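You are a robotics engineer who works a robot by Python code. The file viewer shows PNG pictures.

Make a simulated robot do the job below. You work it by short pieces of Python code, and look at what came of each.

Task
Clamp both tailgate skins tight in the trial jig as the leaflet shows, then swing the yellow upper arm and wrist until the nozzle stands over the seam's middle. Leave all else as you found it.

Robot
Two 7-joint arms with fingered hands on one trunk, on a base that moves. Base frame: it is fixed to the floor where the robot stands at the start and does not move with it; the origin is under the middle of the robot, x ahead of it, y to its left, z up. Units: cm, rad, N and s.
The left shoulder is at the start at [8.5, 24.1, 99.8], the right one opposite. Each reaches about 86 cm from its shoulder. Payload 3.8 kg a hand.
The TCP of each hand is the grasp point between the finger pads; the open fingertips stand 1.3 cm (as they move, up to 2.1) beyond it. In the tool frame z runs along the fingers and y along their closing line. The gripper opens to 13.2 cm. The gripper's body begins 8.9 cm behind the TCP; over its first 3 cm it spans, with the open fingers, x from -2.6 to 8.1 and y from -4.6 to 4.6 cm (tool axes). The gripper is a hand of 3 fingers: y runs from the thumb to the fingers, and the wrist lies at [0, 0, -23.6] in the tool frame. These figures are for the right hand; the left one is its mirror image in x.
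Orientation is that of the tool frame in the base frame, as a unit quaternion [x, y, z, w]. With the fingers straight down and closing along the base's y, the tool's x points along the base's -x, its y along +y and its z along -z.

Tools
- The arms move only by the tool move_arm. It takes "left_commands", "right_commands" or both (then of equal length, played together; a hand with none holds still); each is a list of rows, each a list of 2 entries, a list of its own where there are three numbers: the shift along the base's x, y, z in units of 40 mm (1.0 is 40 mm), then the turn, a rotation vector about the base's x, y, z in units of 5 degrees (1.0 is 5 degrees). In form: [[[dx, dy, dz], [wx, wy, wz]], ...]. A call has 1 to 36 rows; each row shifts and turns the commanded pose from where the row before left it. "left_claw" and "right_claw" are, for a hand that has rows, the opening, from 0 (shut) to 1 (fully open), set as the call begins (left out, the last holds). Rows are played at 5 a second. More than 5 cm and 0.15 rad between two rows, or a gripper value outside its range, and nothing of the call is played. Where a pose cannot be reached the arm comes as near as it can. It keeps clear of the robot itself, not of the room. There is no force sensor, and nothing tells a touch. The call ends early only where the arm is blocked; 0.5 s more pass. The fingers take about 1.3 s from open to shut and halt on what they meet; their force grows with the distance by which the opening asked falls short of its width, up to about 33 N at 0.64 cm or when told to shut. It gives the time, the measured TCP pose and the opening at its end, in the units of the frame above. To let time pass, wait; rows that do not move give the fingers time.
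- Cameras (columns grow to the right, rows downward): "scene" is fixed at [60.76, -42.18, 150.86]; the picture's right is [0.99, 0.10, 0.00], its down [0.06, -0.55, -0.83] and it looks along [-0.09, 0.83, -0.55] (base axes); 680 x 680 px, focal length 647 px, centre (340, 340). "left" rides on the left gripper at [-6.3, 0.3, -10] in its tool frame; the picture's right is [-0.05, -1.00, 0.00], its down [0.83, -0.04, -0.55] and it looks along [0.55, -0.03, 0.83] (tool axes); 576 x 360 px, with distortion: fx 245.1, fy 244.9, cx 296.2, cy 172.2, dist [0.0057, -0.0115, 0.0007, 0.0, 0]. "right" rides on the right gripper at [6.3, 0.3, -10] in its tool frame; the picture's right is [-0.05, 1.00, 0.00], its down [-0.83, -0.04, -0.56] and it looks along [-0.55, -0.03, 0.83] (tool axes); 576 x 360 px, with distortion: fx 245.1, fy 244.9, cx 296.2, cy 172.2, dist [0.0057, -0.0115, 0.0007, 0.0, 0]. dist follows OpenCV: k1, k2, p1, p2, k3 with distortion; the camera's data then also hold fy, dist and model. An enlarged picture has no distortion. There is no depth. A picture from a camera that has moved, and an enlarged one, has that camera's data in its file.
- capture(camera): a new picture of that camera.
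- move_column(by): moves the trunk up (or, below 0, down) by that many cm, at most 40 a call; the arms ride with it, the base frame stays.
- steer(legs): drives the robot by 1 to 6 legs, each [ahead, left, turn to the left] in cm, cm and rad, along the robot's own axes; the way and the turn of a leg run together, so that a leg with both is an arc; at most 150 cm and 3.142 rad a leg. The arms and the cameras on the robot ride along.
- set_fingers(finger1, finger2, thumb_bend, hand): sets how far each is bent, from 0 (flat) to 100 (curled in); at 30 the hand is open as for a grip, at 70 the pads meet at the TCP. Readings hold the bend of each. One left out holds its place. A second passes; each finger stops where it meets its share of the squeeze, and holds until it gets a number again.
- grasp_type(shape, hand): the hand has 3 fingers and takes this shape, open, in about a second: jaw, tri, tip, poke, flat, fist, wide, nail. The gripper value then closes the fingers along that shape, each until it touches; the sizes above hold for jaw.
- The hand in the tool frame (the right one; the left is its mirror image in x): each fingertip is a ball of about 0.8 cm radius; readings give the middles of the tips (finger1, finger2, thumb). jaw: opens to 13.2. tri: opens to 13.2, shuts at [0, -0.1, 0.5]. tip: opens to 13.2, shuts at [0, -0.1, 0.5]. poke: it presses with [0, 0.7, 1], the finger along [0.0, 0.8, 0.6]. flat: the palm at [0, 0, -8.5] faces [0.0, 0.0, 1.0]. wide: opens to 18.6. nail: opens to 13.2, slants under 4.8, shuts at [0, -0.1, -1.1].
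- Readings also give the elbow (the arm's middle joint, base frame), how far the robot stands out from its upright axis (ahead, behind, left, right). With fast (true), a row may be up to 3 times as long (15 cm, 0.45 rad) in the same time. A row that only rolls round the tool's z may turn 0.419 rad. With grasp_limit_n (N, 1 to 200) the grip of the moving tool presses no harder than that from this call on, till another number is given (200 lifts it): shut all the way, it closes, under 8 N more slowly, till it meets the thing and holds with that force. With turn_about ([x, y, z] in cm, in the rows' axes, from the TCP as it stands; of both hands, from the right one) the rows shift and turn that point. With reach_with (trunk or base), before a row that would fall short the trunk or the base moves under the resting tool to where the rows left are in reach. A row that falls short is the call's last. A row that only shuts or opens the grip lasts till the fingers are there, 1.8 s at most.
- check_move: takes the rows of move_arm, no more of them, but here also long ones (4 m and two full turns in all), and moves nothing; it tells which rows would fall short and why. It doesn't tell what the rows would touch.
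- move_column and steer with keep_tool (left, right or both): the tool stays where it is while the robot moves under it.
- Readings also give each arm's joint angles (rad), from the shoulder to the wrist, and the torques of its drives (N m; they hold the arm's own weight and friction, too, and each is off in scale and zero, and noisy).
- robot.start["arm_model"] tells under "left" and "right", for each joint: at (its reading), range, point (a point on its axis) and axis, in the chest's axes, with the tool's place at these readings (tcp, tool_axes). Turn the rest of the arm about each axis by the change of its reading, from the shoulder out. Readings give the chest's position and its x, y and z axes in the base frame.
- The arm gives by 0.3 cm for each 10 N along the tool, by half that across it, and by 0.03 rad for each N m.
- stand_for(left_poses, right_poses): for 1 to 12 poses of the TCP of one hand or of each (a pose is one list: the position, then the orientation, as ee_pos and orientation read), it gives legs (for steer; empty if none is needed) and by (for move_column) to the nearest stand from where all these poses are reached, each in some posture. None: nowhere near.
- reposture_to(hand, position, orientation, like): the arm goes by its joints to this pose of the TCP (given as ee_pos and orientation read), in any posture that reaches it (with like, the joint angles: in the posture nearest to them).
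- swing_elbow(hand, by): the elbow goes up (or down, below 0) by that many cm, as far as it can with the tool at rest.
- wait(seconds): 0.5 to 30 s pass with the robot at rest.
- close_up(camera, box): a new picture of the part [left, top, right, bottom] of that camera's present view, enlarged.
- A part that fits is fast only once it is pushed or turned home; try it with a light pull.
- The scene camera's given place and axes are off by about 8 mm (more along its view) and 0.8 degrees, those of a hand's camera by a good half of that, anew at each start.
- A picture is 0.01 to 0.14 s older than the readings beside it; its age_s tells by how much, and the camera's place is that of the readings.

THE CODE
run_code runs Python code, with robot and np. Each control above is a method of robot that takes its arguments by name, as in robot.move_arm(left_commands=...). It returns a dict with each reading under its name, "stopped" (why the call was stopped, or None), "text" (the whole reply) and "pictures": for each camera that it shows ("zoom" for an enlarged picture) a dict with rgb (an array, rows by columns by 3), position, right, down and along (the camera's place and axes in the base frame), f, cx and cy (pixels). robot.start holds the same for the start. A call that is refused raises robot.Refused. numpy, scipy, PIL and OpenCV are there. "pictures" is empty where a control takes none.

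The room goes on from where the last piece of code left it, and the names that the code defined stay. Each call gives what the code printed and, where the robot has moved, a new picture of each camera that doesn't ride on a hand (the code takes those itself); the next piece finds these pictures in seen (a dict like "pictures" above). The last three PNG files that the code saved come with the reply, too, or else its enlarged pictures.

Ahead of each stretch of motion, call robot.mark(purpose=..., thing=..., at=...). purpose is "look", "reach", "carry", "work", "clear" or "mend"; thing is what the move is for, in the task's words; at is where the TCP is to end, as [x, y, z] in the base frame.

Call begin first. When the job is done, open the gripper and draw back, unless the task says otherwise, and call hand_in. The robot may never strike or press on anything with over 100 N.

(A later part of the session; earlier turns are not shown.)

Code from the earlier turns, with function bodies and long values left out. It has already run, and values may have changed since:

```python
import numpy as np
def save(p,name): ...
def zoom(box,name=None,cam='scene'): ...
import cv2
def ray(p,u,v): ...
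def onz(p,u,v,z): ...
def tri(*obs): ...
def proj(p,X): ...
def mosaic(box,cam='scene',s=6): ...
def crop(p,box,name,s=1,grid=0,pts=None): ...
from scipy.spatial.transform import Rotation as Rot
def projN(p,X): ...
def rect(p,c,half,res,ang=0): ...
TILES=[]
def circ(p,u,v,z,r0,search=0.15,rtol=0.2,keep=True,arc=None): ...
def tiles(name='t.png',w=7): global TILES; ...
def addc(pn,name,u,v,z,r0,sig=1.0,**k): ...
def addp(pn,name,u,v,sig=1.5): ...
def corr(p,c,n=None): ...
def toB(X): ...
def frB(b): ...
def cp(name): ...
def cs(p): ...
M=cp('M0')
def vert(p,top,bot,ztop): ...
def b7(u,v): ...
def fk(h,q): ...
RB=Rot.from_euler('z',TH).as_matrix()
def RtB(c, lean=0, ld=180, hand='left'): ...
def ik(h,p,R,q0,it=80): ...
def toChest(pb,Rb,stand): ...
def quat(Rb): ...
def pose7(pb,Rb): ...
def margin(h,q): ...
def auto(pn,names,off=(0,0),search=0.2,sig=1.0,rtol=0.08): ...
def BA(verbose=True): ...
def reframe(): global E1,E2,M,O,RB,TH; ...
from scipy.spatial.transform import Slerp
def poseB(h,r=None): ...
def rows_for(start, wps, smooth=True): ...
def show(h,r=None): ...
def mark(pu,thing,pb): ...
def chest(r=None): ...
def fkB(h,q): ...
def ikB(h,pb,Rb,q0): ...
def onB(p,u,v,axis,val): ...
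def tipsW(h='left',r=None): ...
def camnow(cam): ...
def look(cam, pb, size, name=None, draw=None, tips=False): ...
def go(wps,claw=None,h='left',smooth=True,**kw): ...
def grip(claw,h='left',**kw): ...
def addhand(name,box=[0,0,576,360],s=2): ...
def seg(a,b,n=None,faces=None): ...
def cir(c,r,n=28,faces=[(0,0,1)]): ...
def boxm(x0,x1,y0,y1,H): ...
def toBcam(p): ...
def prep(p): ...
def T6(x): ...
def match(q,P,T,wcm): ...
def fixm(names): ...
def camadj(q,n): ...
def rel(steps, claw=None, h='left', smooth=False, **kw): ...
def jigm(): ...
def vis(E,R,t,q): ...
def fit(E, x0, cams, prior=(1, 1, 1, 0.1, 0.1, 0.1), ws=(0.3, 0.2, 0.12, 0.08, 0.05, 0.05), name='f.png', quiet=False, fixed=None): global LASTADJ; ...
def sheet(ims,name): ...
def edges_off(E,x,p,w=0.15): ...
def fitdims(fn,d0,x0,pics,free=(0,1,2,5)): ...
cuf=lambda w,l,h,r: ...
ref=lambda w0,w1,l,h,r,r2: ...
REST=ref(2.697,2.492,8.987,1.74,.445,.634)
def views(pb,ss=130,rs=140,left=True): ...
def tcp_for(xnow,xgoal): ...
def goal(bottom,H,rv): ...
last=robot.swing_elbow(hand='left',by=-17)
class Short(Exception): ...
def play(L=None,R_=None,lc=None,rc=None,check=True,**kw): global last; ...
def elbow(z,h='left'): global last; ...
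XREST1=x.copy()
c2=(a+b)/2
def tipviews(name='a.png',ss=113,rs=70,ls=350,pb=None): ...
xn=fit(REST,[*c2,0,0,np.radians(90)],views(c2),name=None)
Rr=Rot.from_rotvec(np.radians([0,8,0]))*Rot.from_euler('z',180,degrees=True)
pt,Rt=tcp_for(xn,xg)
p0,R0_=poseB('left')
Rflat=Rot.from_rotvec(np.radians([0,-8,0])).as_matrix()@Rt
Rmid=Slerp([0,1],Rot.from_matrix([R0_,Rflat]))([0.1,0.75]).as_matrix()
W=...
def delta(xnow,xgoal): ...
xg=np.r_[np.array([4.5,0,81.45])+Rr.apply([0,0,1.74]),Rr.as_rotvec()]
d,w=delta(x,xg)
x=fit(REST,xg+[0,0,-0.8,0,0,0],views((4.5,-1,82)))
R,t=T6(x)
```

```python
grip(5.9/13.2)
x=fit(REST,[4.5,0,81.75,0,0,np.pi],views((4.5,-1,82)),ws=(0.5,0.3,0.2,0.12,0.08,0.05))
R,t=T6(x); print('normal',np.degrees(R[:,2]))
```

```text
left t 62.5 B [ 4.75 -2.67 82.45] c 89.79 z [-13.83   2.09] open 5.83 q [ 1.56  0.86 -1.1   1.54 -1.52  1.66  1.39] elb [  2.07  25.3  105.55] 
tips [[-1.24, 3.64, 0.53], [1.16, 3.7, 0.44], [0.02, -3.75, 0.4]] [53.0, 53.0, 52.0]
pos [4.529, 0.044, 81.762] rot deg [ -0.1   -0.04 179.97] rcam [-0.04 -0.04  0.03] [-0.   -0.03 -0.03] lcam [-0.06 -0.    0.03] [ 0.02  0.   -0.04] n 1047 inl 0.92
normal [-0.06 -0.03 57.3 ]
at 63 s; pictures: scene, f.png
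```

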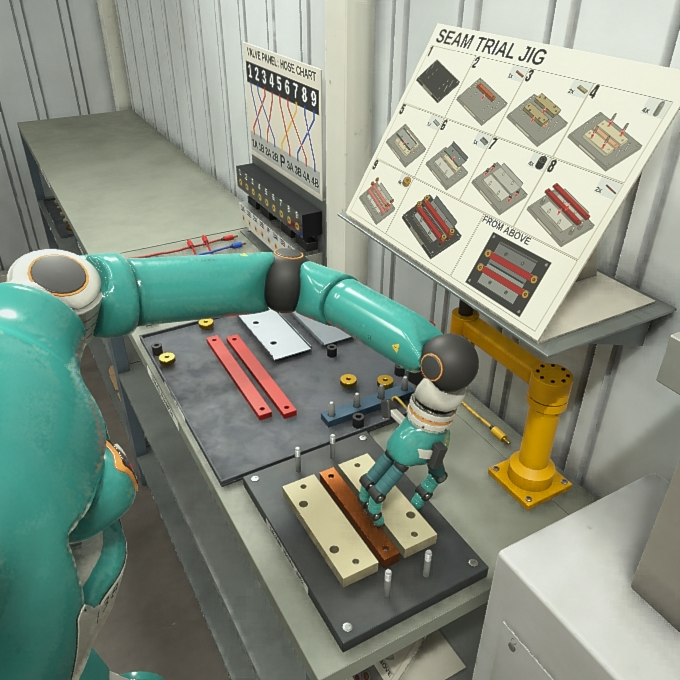

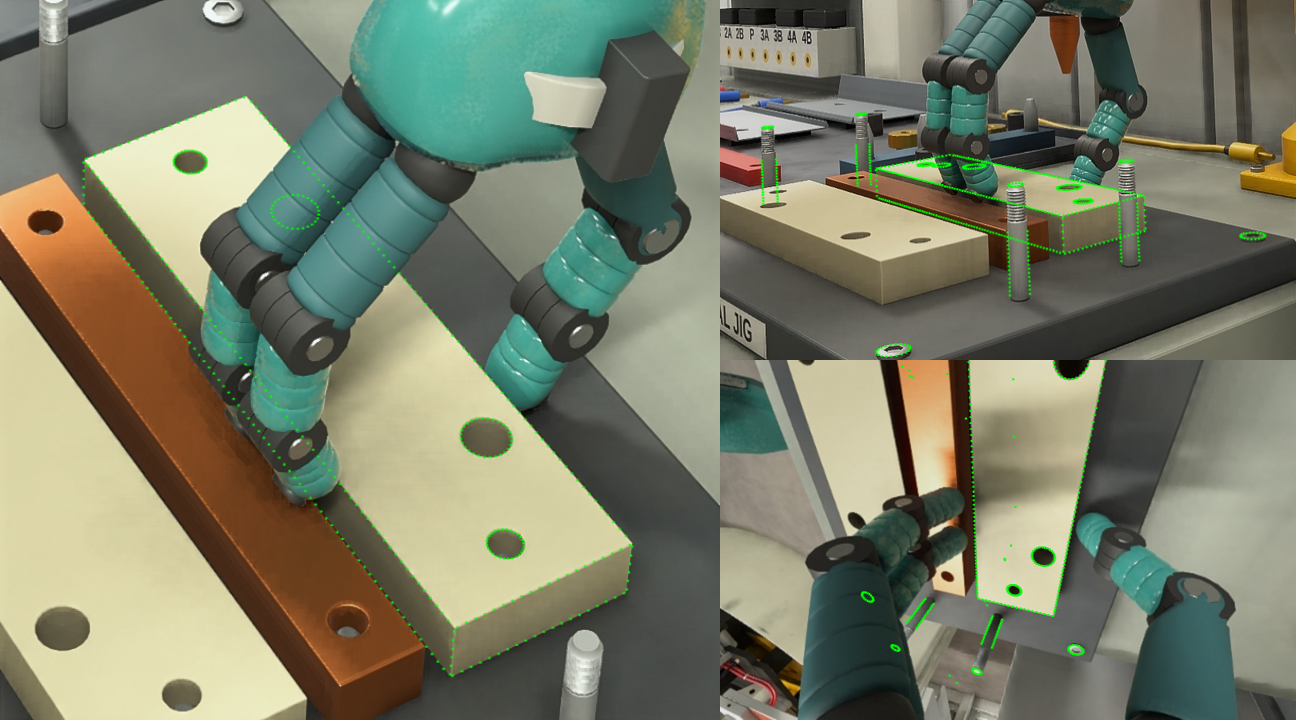

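```python
XREST2=x.copy()
p0=poseB('left')[0]
mark('reach','first locating pin',(7.95,22,87))
go([(p0+[0.3,0,2.2],RtB(90,8,0),1.0),((3.5,0,87.5),RtB(80,2,0),2.2),((3,14,88),RtB(25),3,0.16),((7.95,22,87),RtB(0),2.5,0.14)])
last=robot.grasp_type(shape='tri',hand='left'); show('left'); print(last['left_fingertips'],last['left_bend'])
tipviews(rs=96,ls=576,pb=(8,22,85))
crop(M,[1130,560,1730,900],'b.png',s=2,grid=50)
```

```text
Traceback (most recent call last):
  File "code53", line 5, in <module>
    go([(p0+[0.3,0,2.2],RtB(90,8,0),1.0),((3.5,0,87.5),RtB(80,2,0),2.2),((3,14,88),RtB(25),3,0.16),((7.95,22,87),RtB(0),2.5,0.14)])
    ~~^^^^^^^^^^^^^^^^^^^^^^^^^^^^^^^^^^^^^^^^^^^^^^^^^^^^^^^^^^^^^^^^^^^^^^^^^^^^^^^^^^^^^^^^^^^^^^^^^^^^^^^^^^^^^^^^^^^^^^^^^^^^^
  File "code32", line 4, in go
    return play(rows,None,lc=claw,**kw) if h=='left' else play(None,rows,rc=claw,**kw)
           ~~~~^^^^^^^^^^^^^^^^^^^^^^^^
  File "code45", line 18, in play
    last=robot.move_arm(**a)
Refused: row 7 steps farther than a row can; nothing moved
at 63 s; pictures: scene
```

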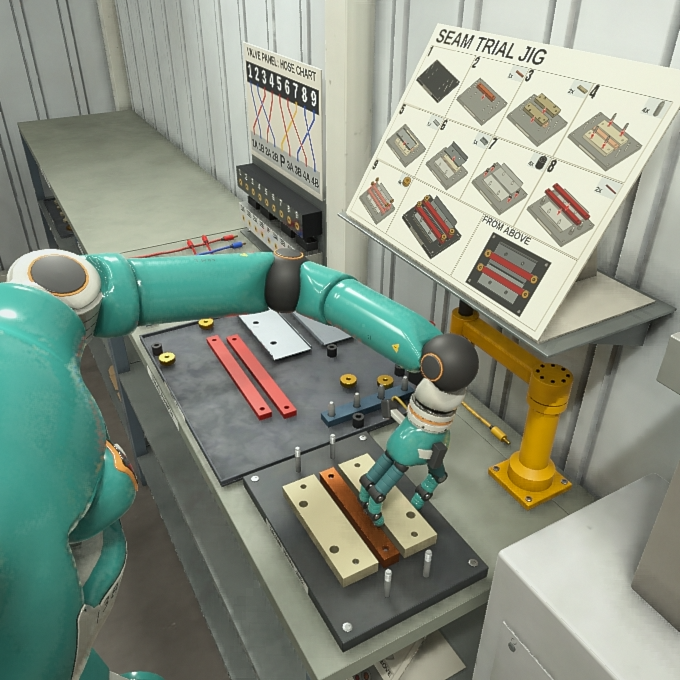

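```python
go([(p0+[0.3,0,2.2],RtB(90,8,0),1.0),((3.5,0,87.5),RtB(80,2,0),2.2),((3,14,88),RtB(25),3,0.145),((7.95,22,87),RtB(0),2.5,0.14)])
last=robot.grasp_type(shape='tri',hand='left'); show('left'); print(last['left_fingertips'],last['left_bend'])
tipviews(rs=96,ls=576,pb=(8,22,85))
crop(M,[1130,560,1730,900],'b.png',s=2,grid=50)
```

```text
Traceback (most recent call last):
  File "code54", line 2, in <module>
    go([(p0+[0.3,0,2.2],RtB(90,8,0),1.0),((3.5,0,87.5),RtB(80,2,0),2.2),((3,14,88),RtB(25),3,0.145),((7.95,22,87),RtB(0),2.5,0.14)])
    ~~^^^^^^^^^^^^^^^^^^^^^^^^^^^^^^^^^^^^^^^^^^^^^^^^^^^^^^^^^^^^^^^^^^^^^^^^^^^^^^^^^^^^^^^^^^^^^^^^^^^^^^^^^^^^^^^^^^^^^^^^^^^^^^
  File "code32", line 4, in go
    return play(rows,None,lc=claw,**kw) if h=='left' else play(None,rows,rc=claw,**kw)
           ~~~~^^^^^^^^^^^^^^^^^^^^^^^^
  File "code45", line 18, in play
    last=robot.move_arm(**a)
Refused: row 7 steps farther than a row can; nothing moved
at 63 s; pictures: scene
```

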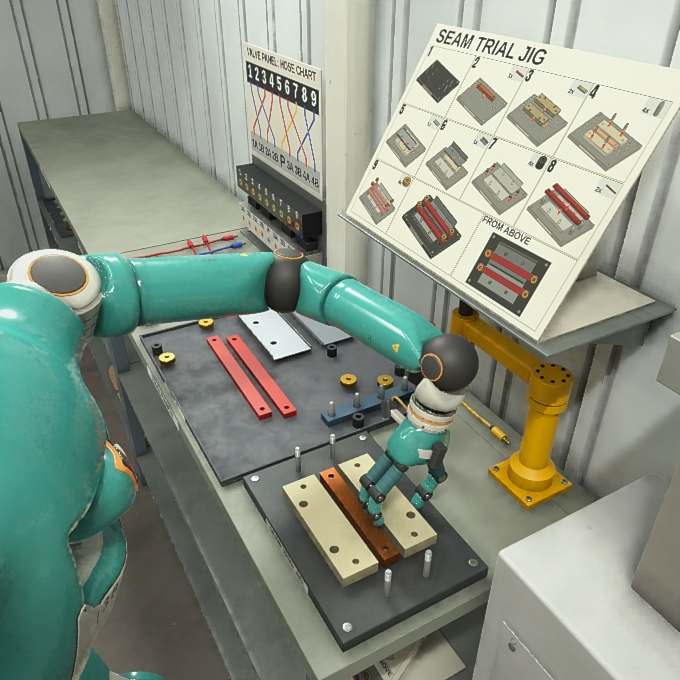

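```python
def rows_for(start,wps,smooth=True):
    P=[np.array(start[0],float)]; S=[0.]; K=[start[1]]; KS=[0.]
    for i,w in enumerate(wps):
        p=np.array(w[0],float); R=K[-1] if w[1] is None else w[1]; v=w[2]; om=w[3] if len(w)>3 else 0.12
        a=np.linalg.norm(Rot.from_matrix(R@K[-1].T).as_rotvec()); p0=P[-1]
        n=max(1,int(np.ceil(max(np.linalg.norm(p-p0)/v,a/om)-1e-6))); a+=1e-6
        for k in range(1,n+1): P.append(p0+(p-p0)*k/n); S.append(KS[-1]+a*k/n)
        K.append(R); KS.append(KS[-1]+a)
    P=np.array(P); S=np.array(S)
    if smooth and len(P)>2:
        Pp=np.vstack([P[:1],P[:1],P,P[-1:],P[-1:]]); Sp=np.r_[S[0],S[0],S,S[-1],S[-1]]
        P=.25*Pp[:-2]+.5*Pp[1:-1]+.25*Pp[2:]; S=.25*Sp[:-2]+.5*Sp[1:-1]+.25*Sp[2:]
    RR=Slerp(KS,Rot.from_matrix(np.array(K)))(np.clip(S,0,KS[-1]))
    rows=[]
    for i in range(1,len(P)):
        d=RB@(P[i]-P[i-1])/4; w=RB@(RR[i]*RR[i-1].inv()).as_rotvec()/np.radians(5)
        rows.append([[float(x) for x in d],[float(x) for x in w]])
    return rows
go([(p0+[0.3,0,2.2],RtB(90,8,0),1.0),((3.5,0,87.5),RtB(80,2,0),2.2),((3,14,88),RtB(25),3,0.145),((7.95,22,87),RtB(0),2.5,0.14)])
last=robot.grasp_type(shape='tri',hand='left'); show('left'); print(last['left_fingertips'],last['left_bend'])
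tipviews(rs=96,ls=576,pb=(8,22,85))
crop(M,[1130,560,1730,900],'b.png',s=2,grid=50)
```

```text
left t 66.5 B [ 8.1  22.1  87.07] c 0.36 z [-0.25 -0.04] open 5.82 q [ 1.29  1.66 -0.96  2.01 -1.48  1.41 -0.48] elb [ -8.07  46.57 115.26] 
left t 67.4 B [ 8.1  22.09 87.1 ] c 0.47 z [-0.33  0.1 ] open 13.13 q [ 1.29  1.66 -0.96  2.01 -1.49  1.41 -0.47] elb [ -8.07  46.57 115.26] 
[[-1.22, 7.33, 0.57], [1.23, 7.19, 0.55], [-0.02, -7.34, 0.45]] [31.0, 31.0, 32.0]
tipsB [array([ 9.25, 29.43, 86.54]), array([ 6.81, 29.27, 86.57]), array([ 8.18, 14.75, 86.64])]
at 67 s; pictures: scene, tt.png, a.png, b.png
```

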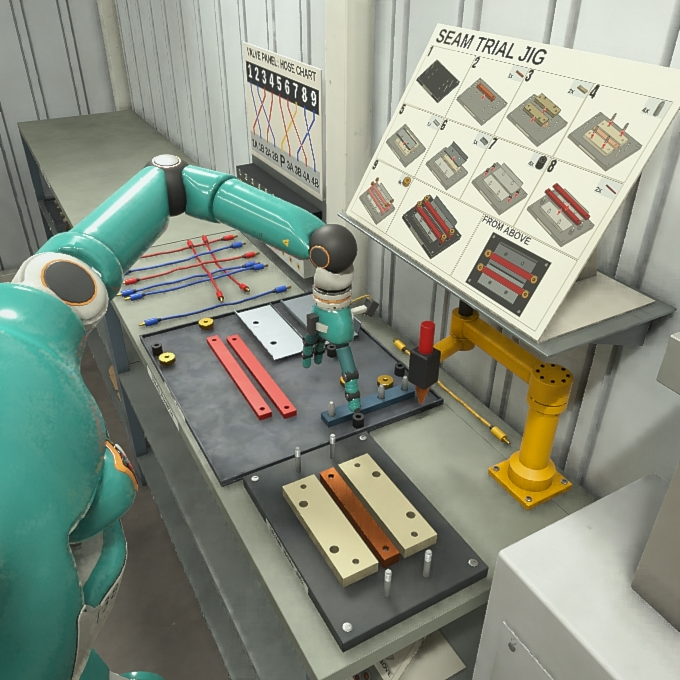

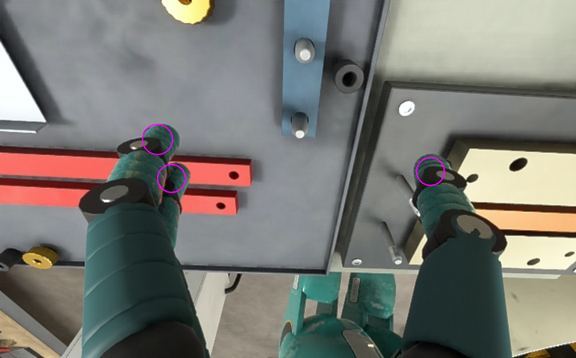

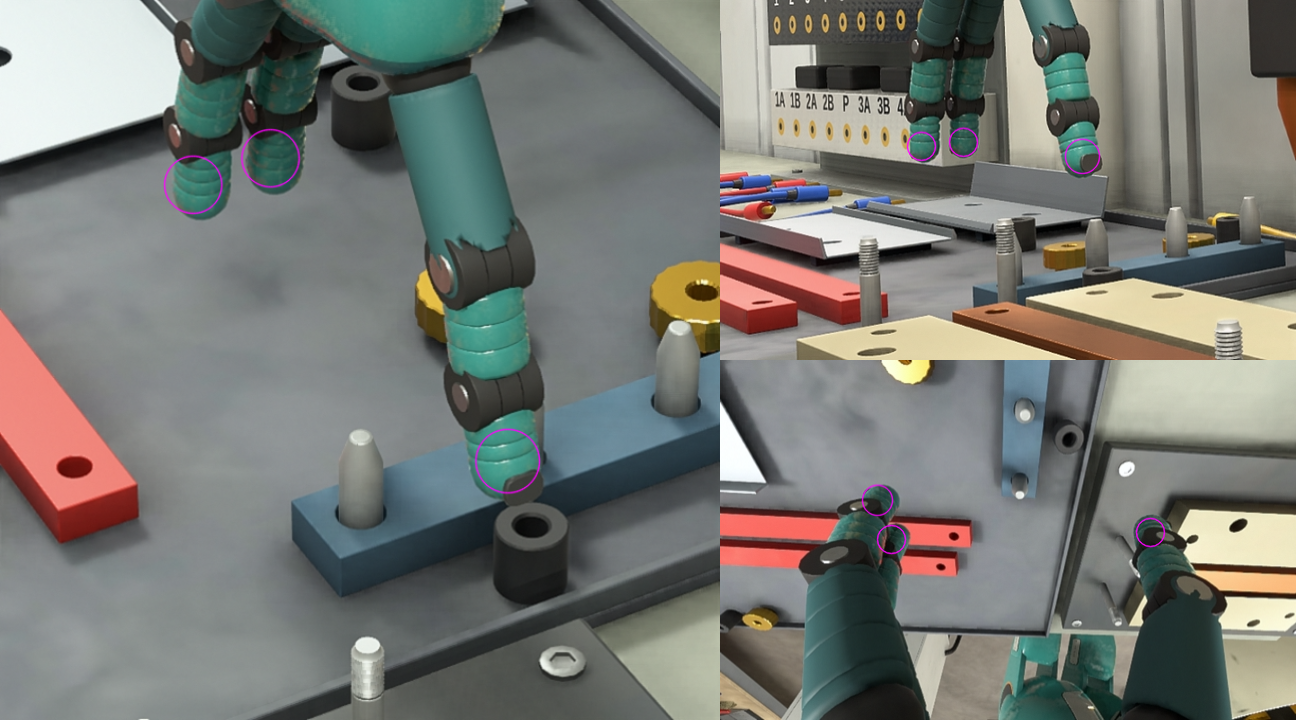

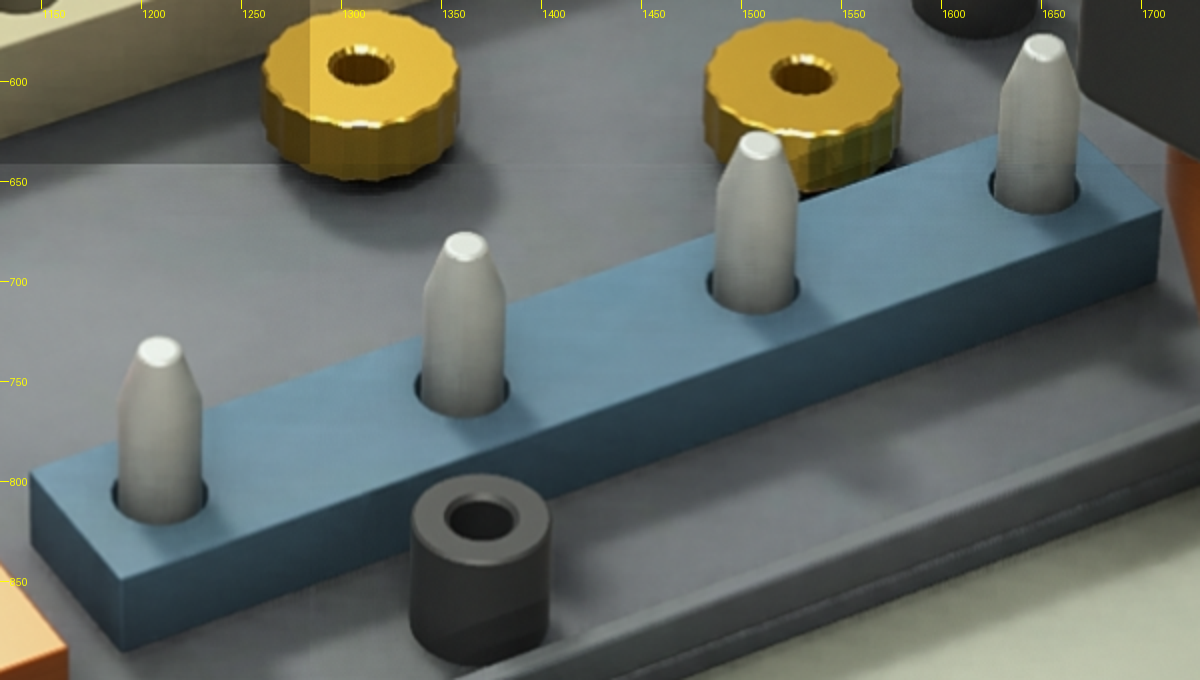

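```python
mark('reach','first locating pin',(7.95,22,84))
go([((7.95,22,86.8),RtB(0),0.1),((7.95,22,84.0),None,0.7)],claw=2.0/13.2)
print(last['left_fingertips'],last['left_bend'])
tipviews(rs=70,ls=250,pb=(8,22,82.5))
```

```text
left t 71.9 B [ 7.83 22.02 83.7 ] c 0.00 z [ 0.19 -0.18] open 2.11 q [ 1.24  1.64 -0.99  2.02 -1.55  1.34 -0.46] elb [ -7.67  46.59 114.19] 
[[-1.24, 1.65, 0.48], [1.23, 1.84, 0.41], [-0.05, -1.87, 0.41]] [65.0, 64.0, 63.0]
tipsB [array([ 9.07, 23.67, 83.22]), array([ 6.6 , 23.86, 83.28]), array([ 7.88, 20.15, 83.3 ])]
at 72 s; pictures: scene, tt.png, a.png
```

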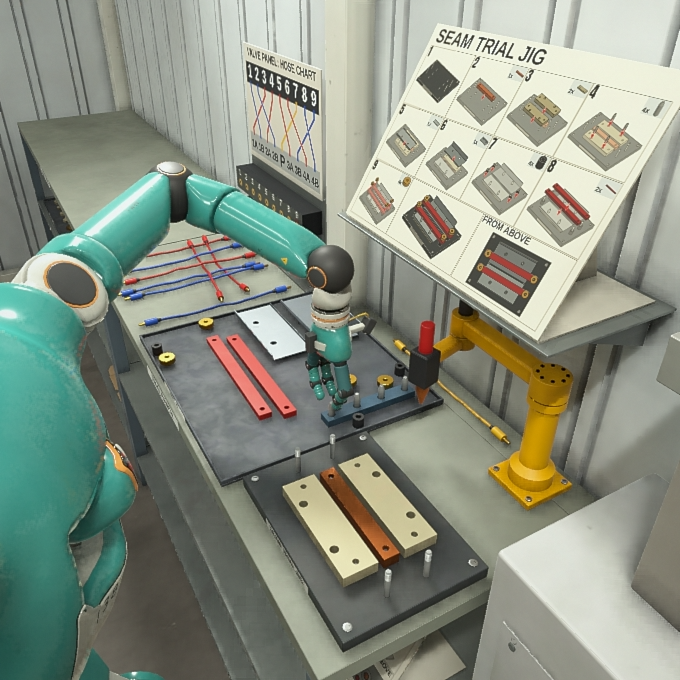

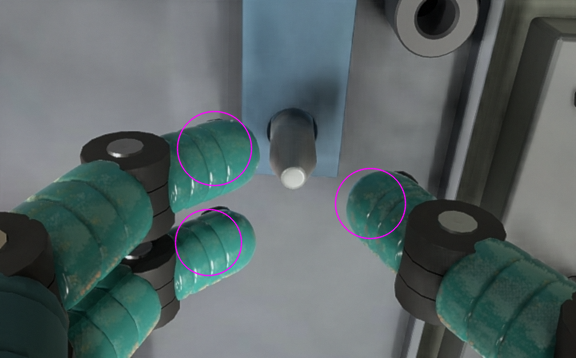

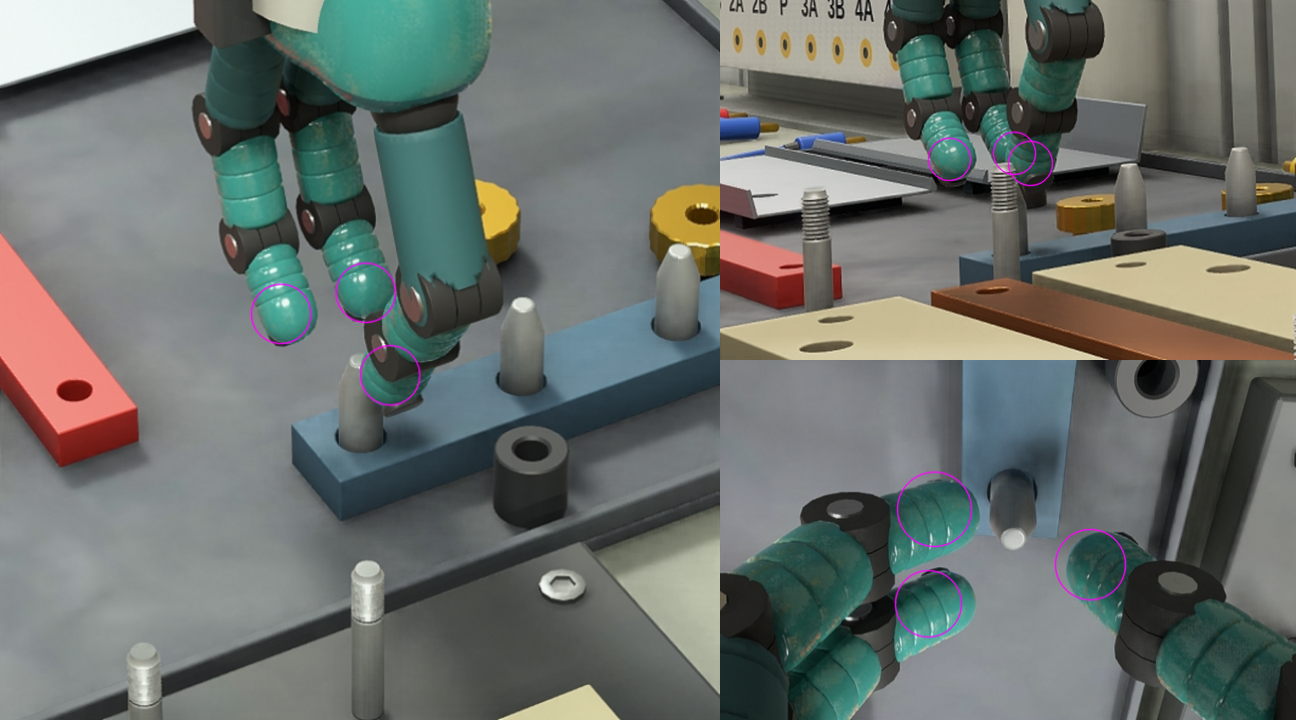

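```python
def vis(E,R,t,q):
    P=[];T=[]
    for e in E:
        if 'cyl' in e:
            x_,y_,r_,z0,z1=e['cyl'][:5]; r1=e['cyl'][5] if len(e['cyl'])>5 else r_
            c=R.T@(q['position']-t); d=np.array([c[0]-x_,c[1]-y_,0]); dist=np.linalg.norm(d); d/=dist; s=np.array([-d[1],d[0],0])
            k=(r1-r_)/(z1-z0); ca=(r_+k*(c[2]-z0))/dist
            if abs(ca)>0.95: continue
            for sg in(-1,1):
                u=ca*d+sg*np.sqrt(1-ca*ca)*s
                zz=np.linspace(z0,z1,max(4,int(abs(z1-z0)/.1))); P.append(np.c_[0*zz+x_,0*zz+y_,zz]+(r_+k*(zz-z0))[:,None]*u); tt=np.array([0,0,1.])+k*u; T.append(np.tile(tt/np.linalg.norm(tt),(len(zz),1)))
            continue
        Pw=e['P']@R.T+t; v=q['position']-Pw; v/=np.linalg.norm(v,axis=1)[:,None]
        if 'N' in e: k=((e['N']@R.T)*v).sum(1)>0.15
        else: k=np.ones(len(Pw),bool) if e['F'] is None else ((v@(np.array(e['F'],float)@R.T).T).max(1)>0.1)
        P.append(e['P'][k]);T.append(e['T'][k])
    return np.vstack(P),np.vstack(T)
def rim(z,r,n=36):
    e=cir((0,0,z),r,n); e['N']=(e['P']-[0,0,z])/r; return e
Mq=toBcam(M)
for (u0,u1,v),pb in [((1189,1231,790),(7.95,22,80.5)),((1490,1528,690),(17.95,22,80.5))]:
    print('dia',(u1-u0)*((np.array(pb)-Mq['position'])@Mq['along'])/M['f'])
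rz=look('right',(15.5,22,81),48,'a.png')
pins=[]
for a,b in zip([(1209,735),(1362,683),(1510,632),(1651,583)],[(1072,236),(1068,347),(1064,447),None]):
    if b: X,e=tri((M,*a),(cp('MR1'),*b)); pins.append(toB(X))
    else: pins.append(toB(onz(M,*a,pins[-1][2])))
    print(pins[-1])
print('rack',vert(M,(1190,849),(1193,885),79.85))
for z in (79.8,79.9): print([toB(onz(M,*q,z)) for q in [(1209.5,806),(1360,753),(1506,702),(1647,652)]])
PIN=[cir((0,0,0),.29,16),dict(cyl=(0,0,.6,-1.0,-0.1,.32)),dict(cyl=(0,0,.6,-3.75,-1.1)),rim(-3.85,.56)]
im=M['rgb'].copy()
for pn_ in pins:
    P,T=vis(PIN,np.eye(3),pn_,Mq)
    for u in projN(Mq,P+pn_): im[int(u[1]),int(u[0])]=(255,0,255)
crop(dict(rgb=im),[1130,560,1730,900],'b.png',s=2)
```

```text
dia 1.1938404824221276
dia 1.1206451729912552
[ 7.94 21.96 82.52]
[12.94 22.   82.45]
[17.94 21.99 82.45]
[23.   22.05 82.45]
rack (array([ 6.64, 20.67, 79.85]), array([ 6.71, 20.63, 78.53]))
[array([ 8.06, 22.12, 79.8 ]), array([13.05, 22.12, 79.8 ]), array([18.06, 22.11, 79.8 ]), array([23.1 , 22.13, 79.8 ])]
[array([ 8.  , 22.01, 79.9 ]), array([12.98, 22.02, 79.9 ]), array([17.99, 22.  , 79.9 ]), array([23.02, 22.02, 79.9 ])]
at 72 s; pictures: a.png, b.png
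```

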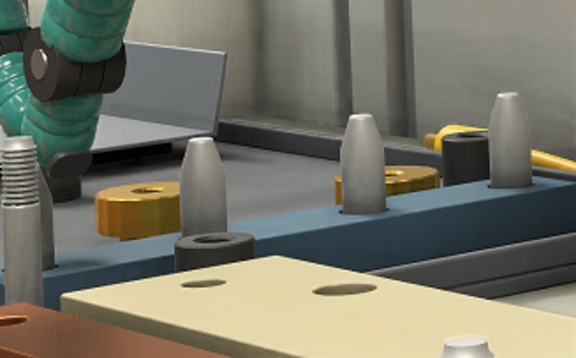

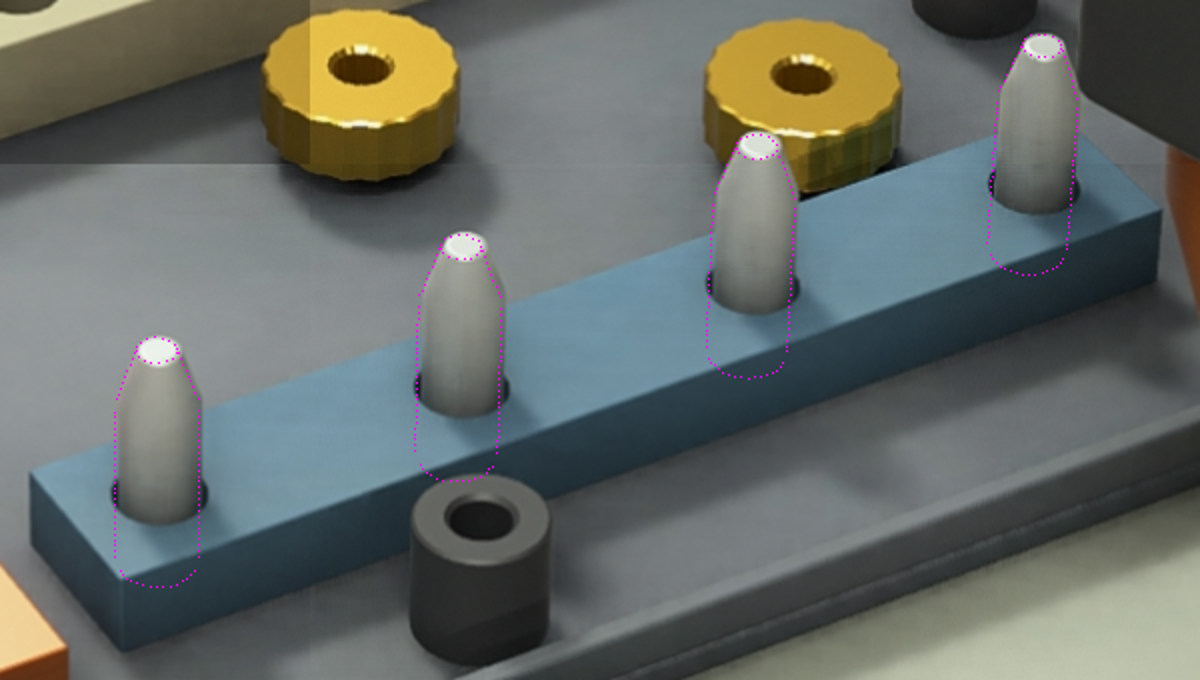

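```python
PIN=[cir((0,0,0),.29,16),dict(cyl=(0,0,.59,-0.95,-0.1,.32)),dict(cyl=(0,0,.59,-3.75,-1.05)),rim(-3.85,.56)]
PINR=[cir((0,0,0),.29,24),dict(cyl=(0,0,.59,-0.95,-0.1,.32)),dict(cyl=(0,0,.59,-2.4,-1.05)),cir((0,0,-2.55),.68,30)]
def relloc(E,pb,zs=200,name=None):
    # where the left camera (posed by the readings) sees a thing standing at a known height
    l=look('left',pb,zs)
    x=fit(E,[*pb,0,0,0],[(l,'s')],prior=(1,1,.003,1e-4,1e-4,1e-4),name=name,quiet=True,ws=(0.35,0.25,0.15,0.1,0.06))
    return x[:3]
seenp=relloc(PINR,(8,22,82.45),name='f.png'); p,R=poseB('left'); print(seenp,p)
want=seenp+np.array([0,-0.18,0]); want[2]=81.68; d=want-p; print(d)
mark('reach','first locating pin',want)
rel([((d[0],d[1],-0.5),None,0.6),((0,0,d[2]+0.5),None,0.55)])
tipviews(rs=70,ls=250,pb=(8,22,81.5))
```

```text
[ 8.01 21.9  82.45] [ 7.83 22.02 83.7 ]
[ 0.18 -0.3  -2.02]
left t 73.3 B [ 8.1  21.69 81.82] c -0.11 z [ 0.18 -0.18] open 2.11 q [ 1.21  1.6  -1.01  2.   -1.59  1.31 -0.45] elb [ -7.16  46.43 113.15] 
tipsB [array([ 9.35, 23.33, 81.34]), array([ 6.88, 23.53, 81.4 ]), array([ 8.15, 19.82, 81.42])]
at 73 s; pictures: scene, f.png, tt.png, a.png
```

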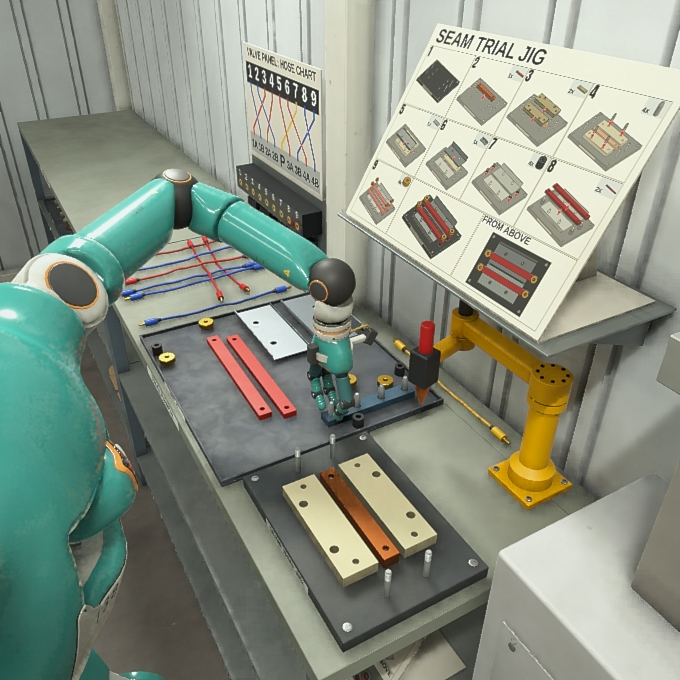

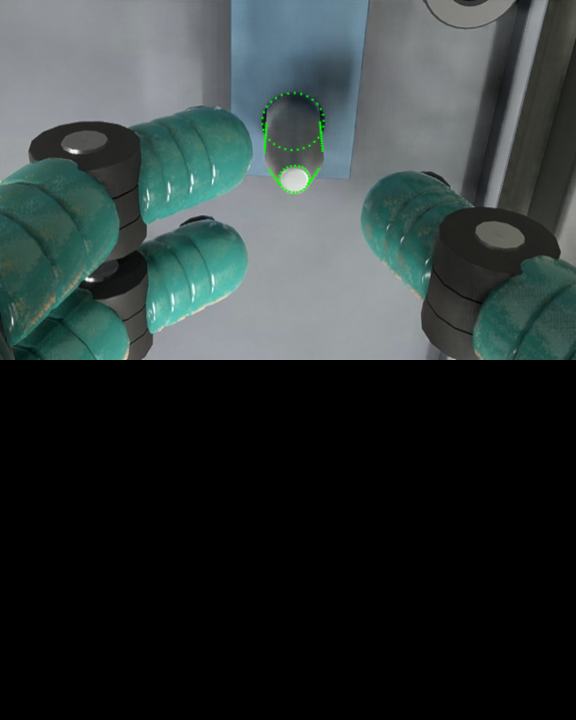

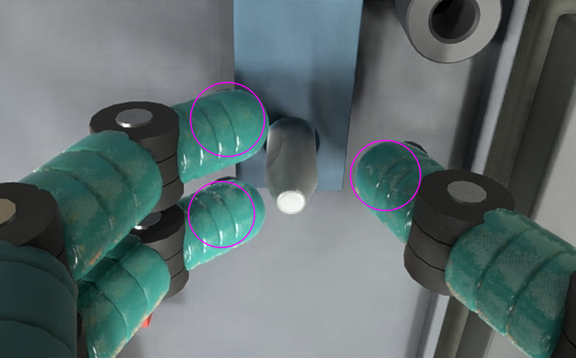

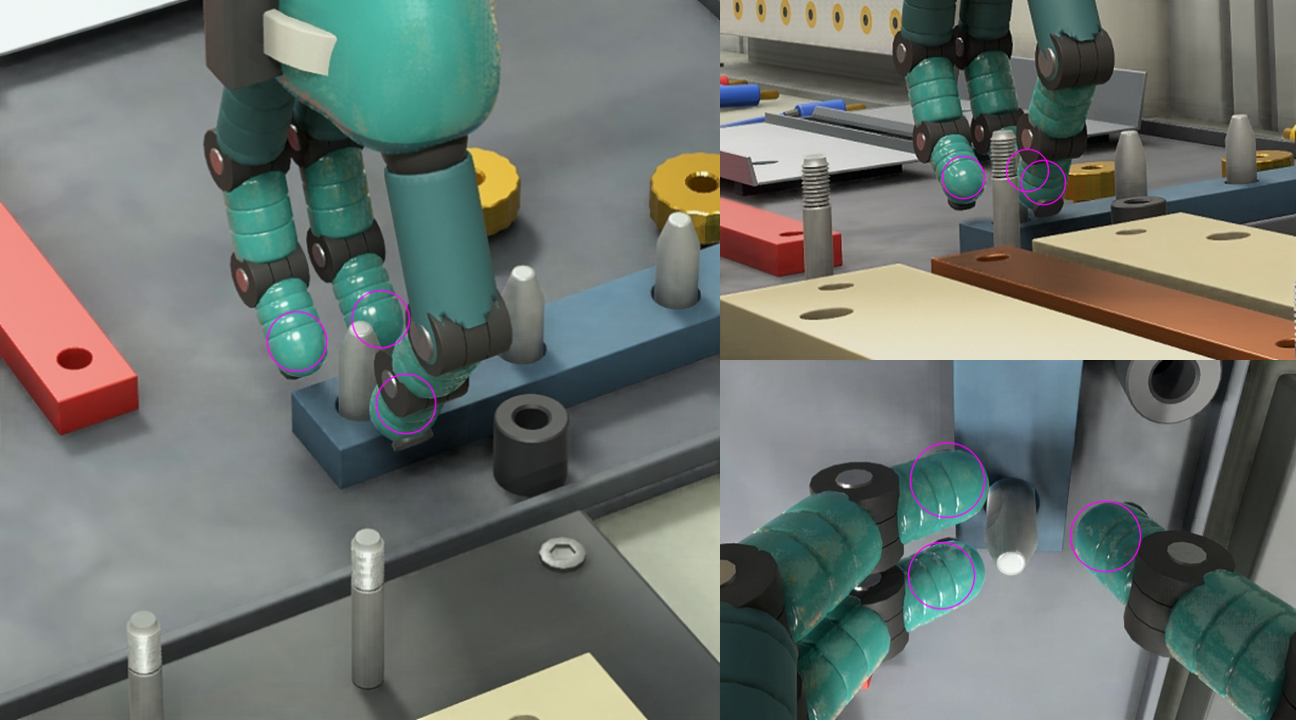

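```python
grip(0,grasp_limit_n=8)
tipviews(rs=70,ls=200,pb=(8,22,81.5))
```

```text
left t 75.0 B [ 8.09 21.71 81.82] c 0.00 z [ 0.15 -0.29] open 0.43 q [ 1.21  1.6  -1.01  2.   -1.59  1.31 -0.45] elb [ -7.16  46.43 113.15] 
tips [[-1.27, 0.86, 0.56], [1.1, 0.83, 0.38], [-0.03, -0.77, 0.31]] [70.0, 70.0, 69.0]
tipsB [array([ 9.36, 22.56, 81.26]), array([ 6.99, 22.53, 81.43]), array([ 8.12, 20.93, 81.51])]
at 75 s; pictures: scene, tt.png, a.png
```

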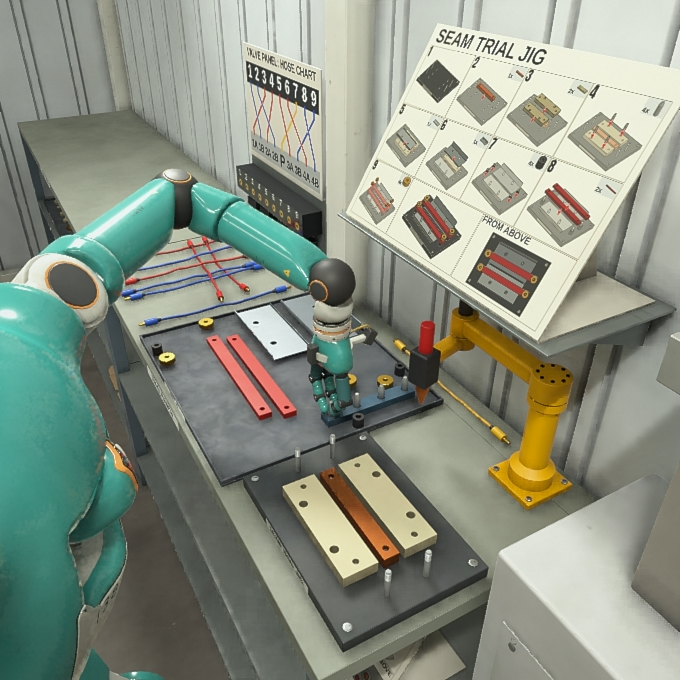

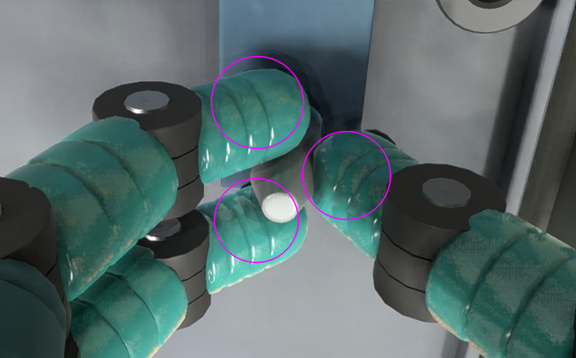

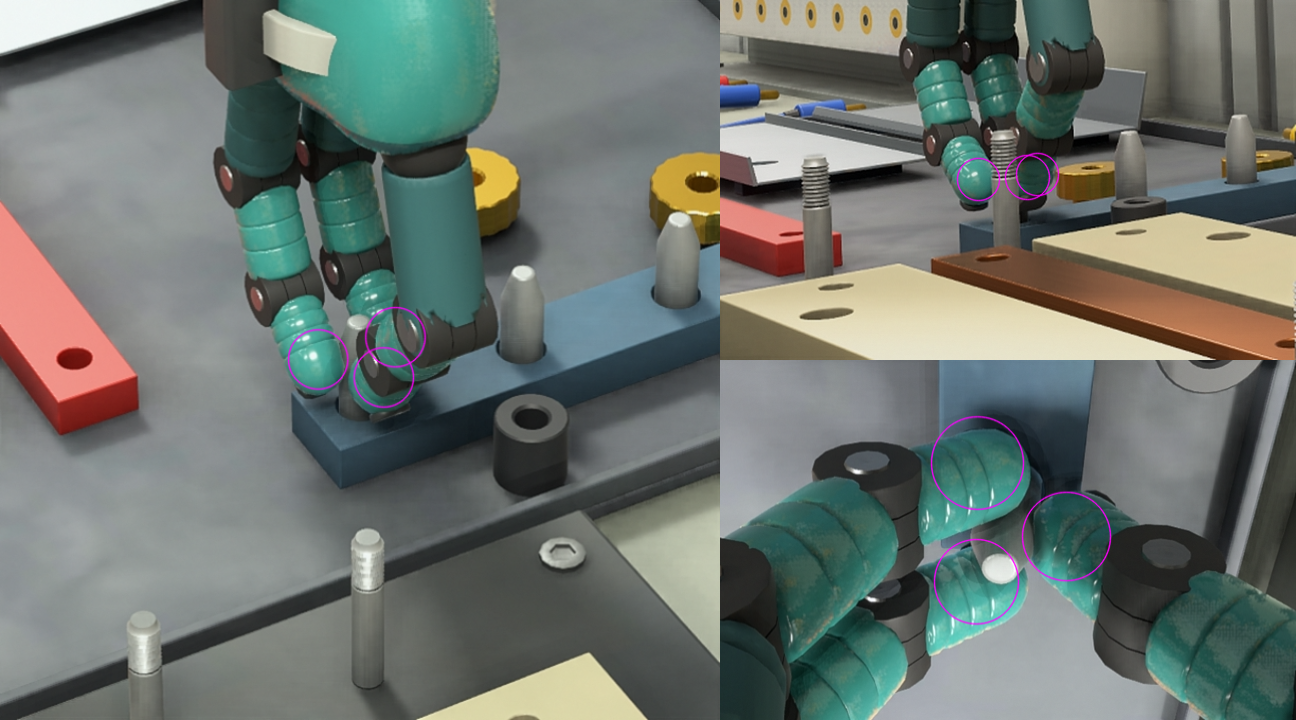

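```python
l=look('left',(8,22.2,82),100); s=look('scene',(8,22,82),60)
uv,r=circ(l,*projN(l,frB([8,22.3,82.45])),82.45,.29,search=0.25); print(toB(onz(l,*uv,82.45)),r, poseB('left')[0])
im=s['rgb'].copy(); sq=toBcam(s)
for off,col in(((8,22,82.45),(255,0,255)),((8,22.3,82.45),(0,255,0))):
    P,T=vis(PINR,np.eye(3),np.array(off),sq)
    for u in projN(sq,P+off): cv2.circle(im,(int(u[0]),int(u[1])),1,col,-1)
sheet([im,l['rgb']],'a.png'); TILES.clear()
```

```text
[ 8.01 22.1  82.45] 0.3056558152874689 [ 8.09 21.71 81.82]
at 75 s; pictures: a.png
```

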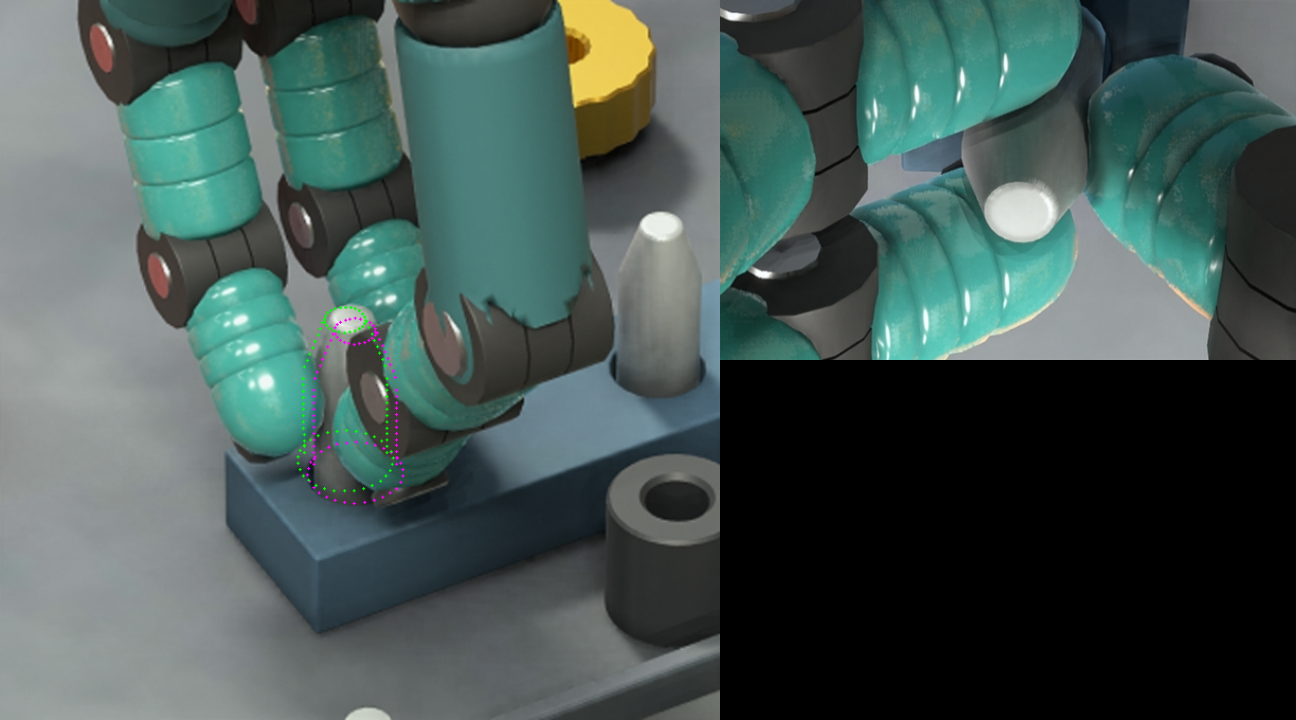

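```python
def holes(xr):
    R,t=T6(xr); return [R@np.array([-1.5,s*4.5,0])+t for s in(1,-1)]
HB=holes(XREST2); HF=holes(XREST1); print(HB,HF)
tgt=HB[0]
p0=poseB('left')[0]
mark('carry','first locating pin',(tgt[0],tgt[1]-0.4,83.5))
go([(p0+[0,-0.15,0.1],None,0.3),(p0+[0,-0.15,1.9],None,0.6),((6,20,88.5),None,2.2),((3.5,12,88.5),None,3),((tgt[0],tgt[1]+1,88.3),None,3),((tgt[0],tgt[1]-0.4,85.6),None,1.3)])
tipviews(rs=60,ls=200,ss=70,pb=(tgt[0],tgt[1],83.8))
```

```text
[array([ 6.03, -4.46, 81.76]), array([ 6.03,  4.54, 81.77])] [array([-6.05,  4.54, 81.78]), array([-6.05, -4.46, 81.77])]
left t 79.5 B [ 6.08 -5.02 85.71] c 0.00 z [ 0.15 -0.29] open 0.22 q [ 1.62  0.86 -1.09  1.7  -1.7   1.64 -0.03] elb [  2.22  24.8  107.37] 
tipsB [array([ 7.35, -4.17, 85.15]), array([ 4.83, -4.27, 85.25]), array([ 6.11, -5.8 , 85.28])]
at 79 s; pictures: scene, tt.png, a.png
```

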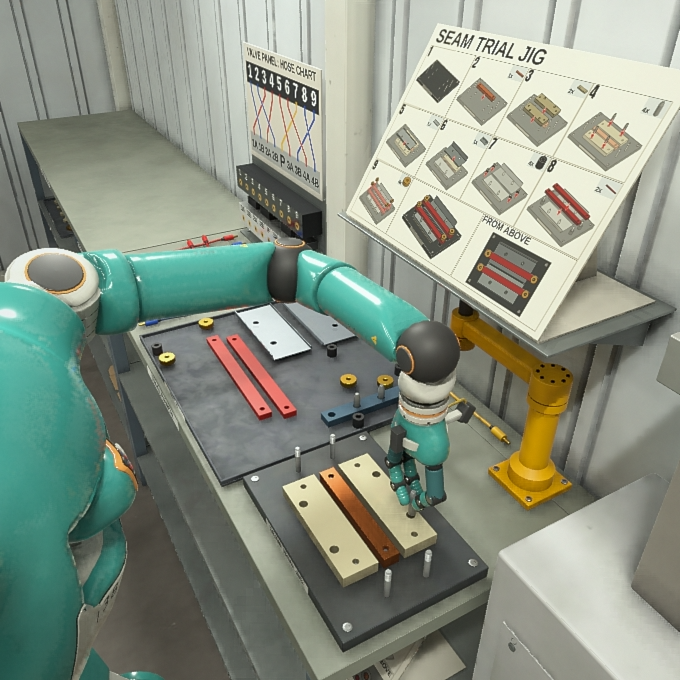

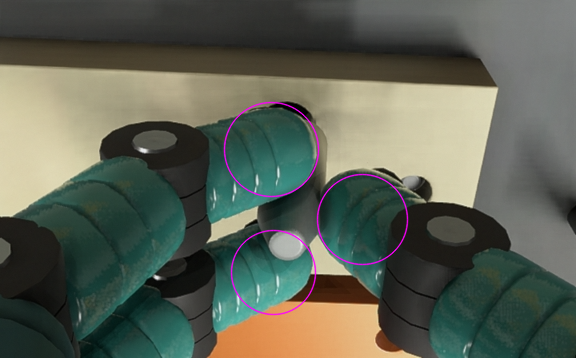

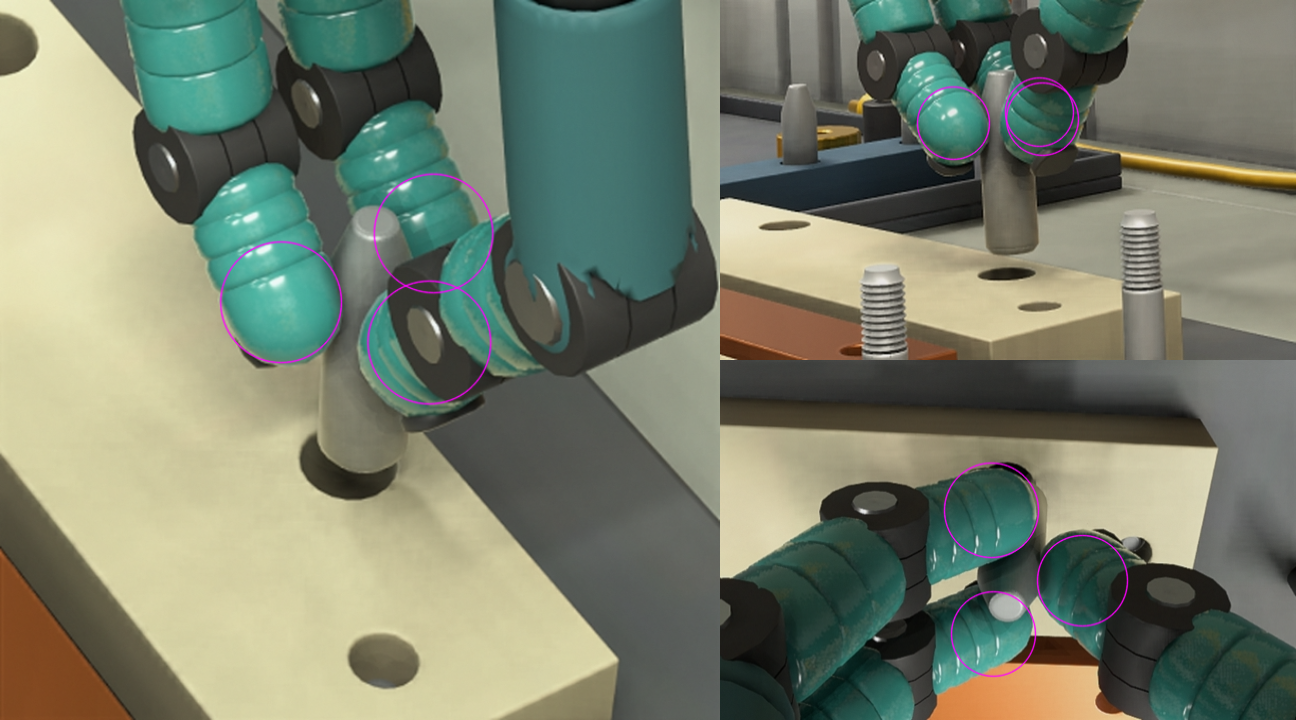

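```python
def placed(E,x):
    R,t=T6(x); return [dict(P=e['P']@R.T+t,T=e['T']@R.T,F=None if e['F'] is None else (np.array(e['F'],float)@R.T).tolist()) for e in E if 'P' in e]
def topm(E): return [e for e in E if 'P' in e and np.abs(e['P'][:,2]).max()<1e-6]
FIX=jigm()+placed(topm(REST),XREST1)+placed(topm(REST),XREST2)
def pinm(L): return [cir((0,0,0),.29,20),dict(cyl=(0,0,.59,-0.95,-0.1,.32)),dict(cyl=(0,0,.59,-L+0.15,-1.05)),rim(-L,.52)]
def pinviews(pb): return [(look('scene',pb,70),'s'),(look('right',pb,70),'r'),(look('left',pb,200),'l')]
V=pinviews((6,-4.5,83.8))
for L in (3.8,3.9,4.0,4.1):
    x=fit(pinm(L),[6.03,-4.35,86.35,-0.1,0,0],V,prior=(1,1,1,.2,.2,1e-3),fixed=FIX,name='f.png' if L==4.0 else None,ws=(0.25,0.15,0.1,0.06,0.05))
    R,t=T6(x); print(L,'bottom',R@[0,0,-L]+t)
```

```text
pos [6.106, -4.474, 86.188] rot deg [-4.38  1.68 -0.  ] rcam [-0.    0.01  0.03] [-0.   -0.02 -0.03] lcam [-0.04 -0.04  0.11] [-0.06  0.07 -0.01] n 550 inl 0.93
3.8 bottom [ 5.99 -4.76 82.4 ]
pos [6.045, -4.523, 86.278] rot deg [-3.3   0.49 -0.  ] rcam [-0.    0.01  0.03] [-0.   -0.02 -0.03] lcam [-0.03 -0.04  0.11] [-0.06  0.07 -0.01] n 554 inl 0.94
3.9 bottom [ 6.01 -4.75 82.38]
pos [6.039, -4.533, 86.333] rot deg [-2.77  0.06  0.  ] rcam [-0.    0.01  0.03] [ 0.   -0.01 -0.03] lcam [-0.03 -0.04  0.14] [-0.04  0.05 -0.01] n 560 inl 0.96
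4.0 bottom [ 6.03 -4.73 82.34]
pos [6.093, -4.513, 86.425] rot deg [-3.02  0.94 -0.  ] rcam [-0.01  0.01  0.03] [ 0.   -0.01 -0.04] lcam [-0.03 -0.03  0.15] [-0.05  0.04 -0.01] n 554 inl 0.95
4.1 bottom [ 6.03 -4.73 82.33]
at 79 s; pictures: f.png
```

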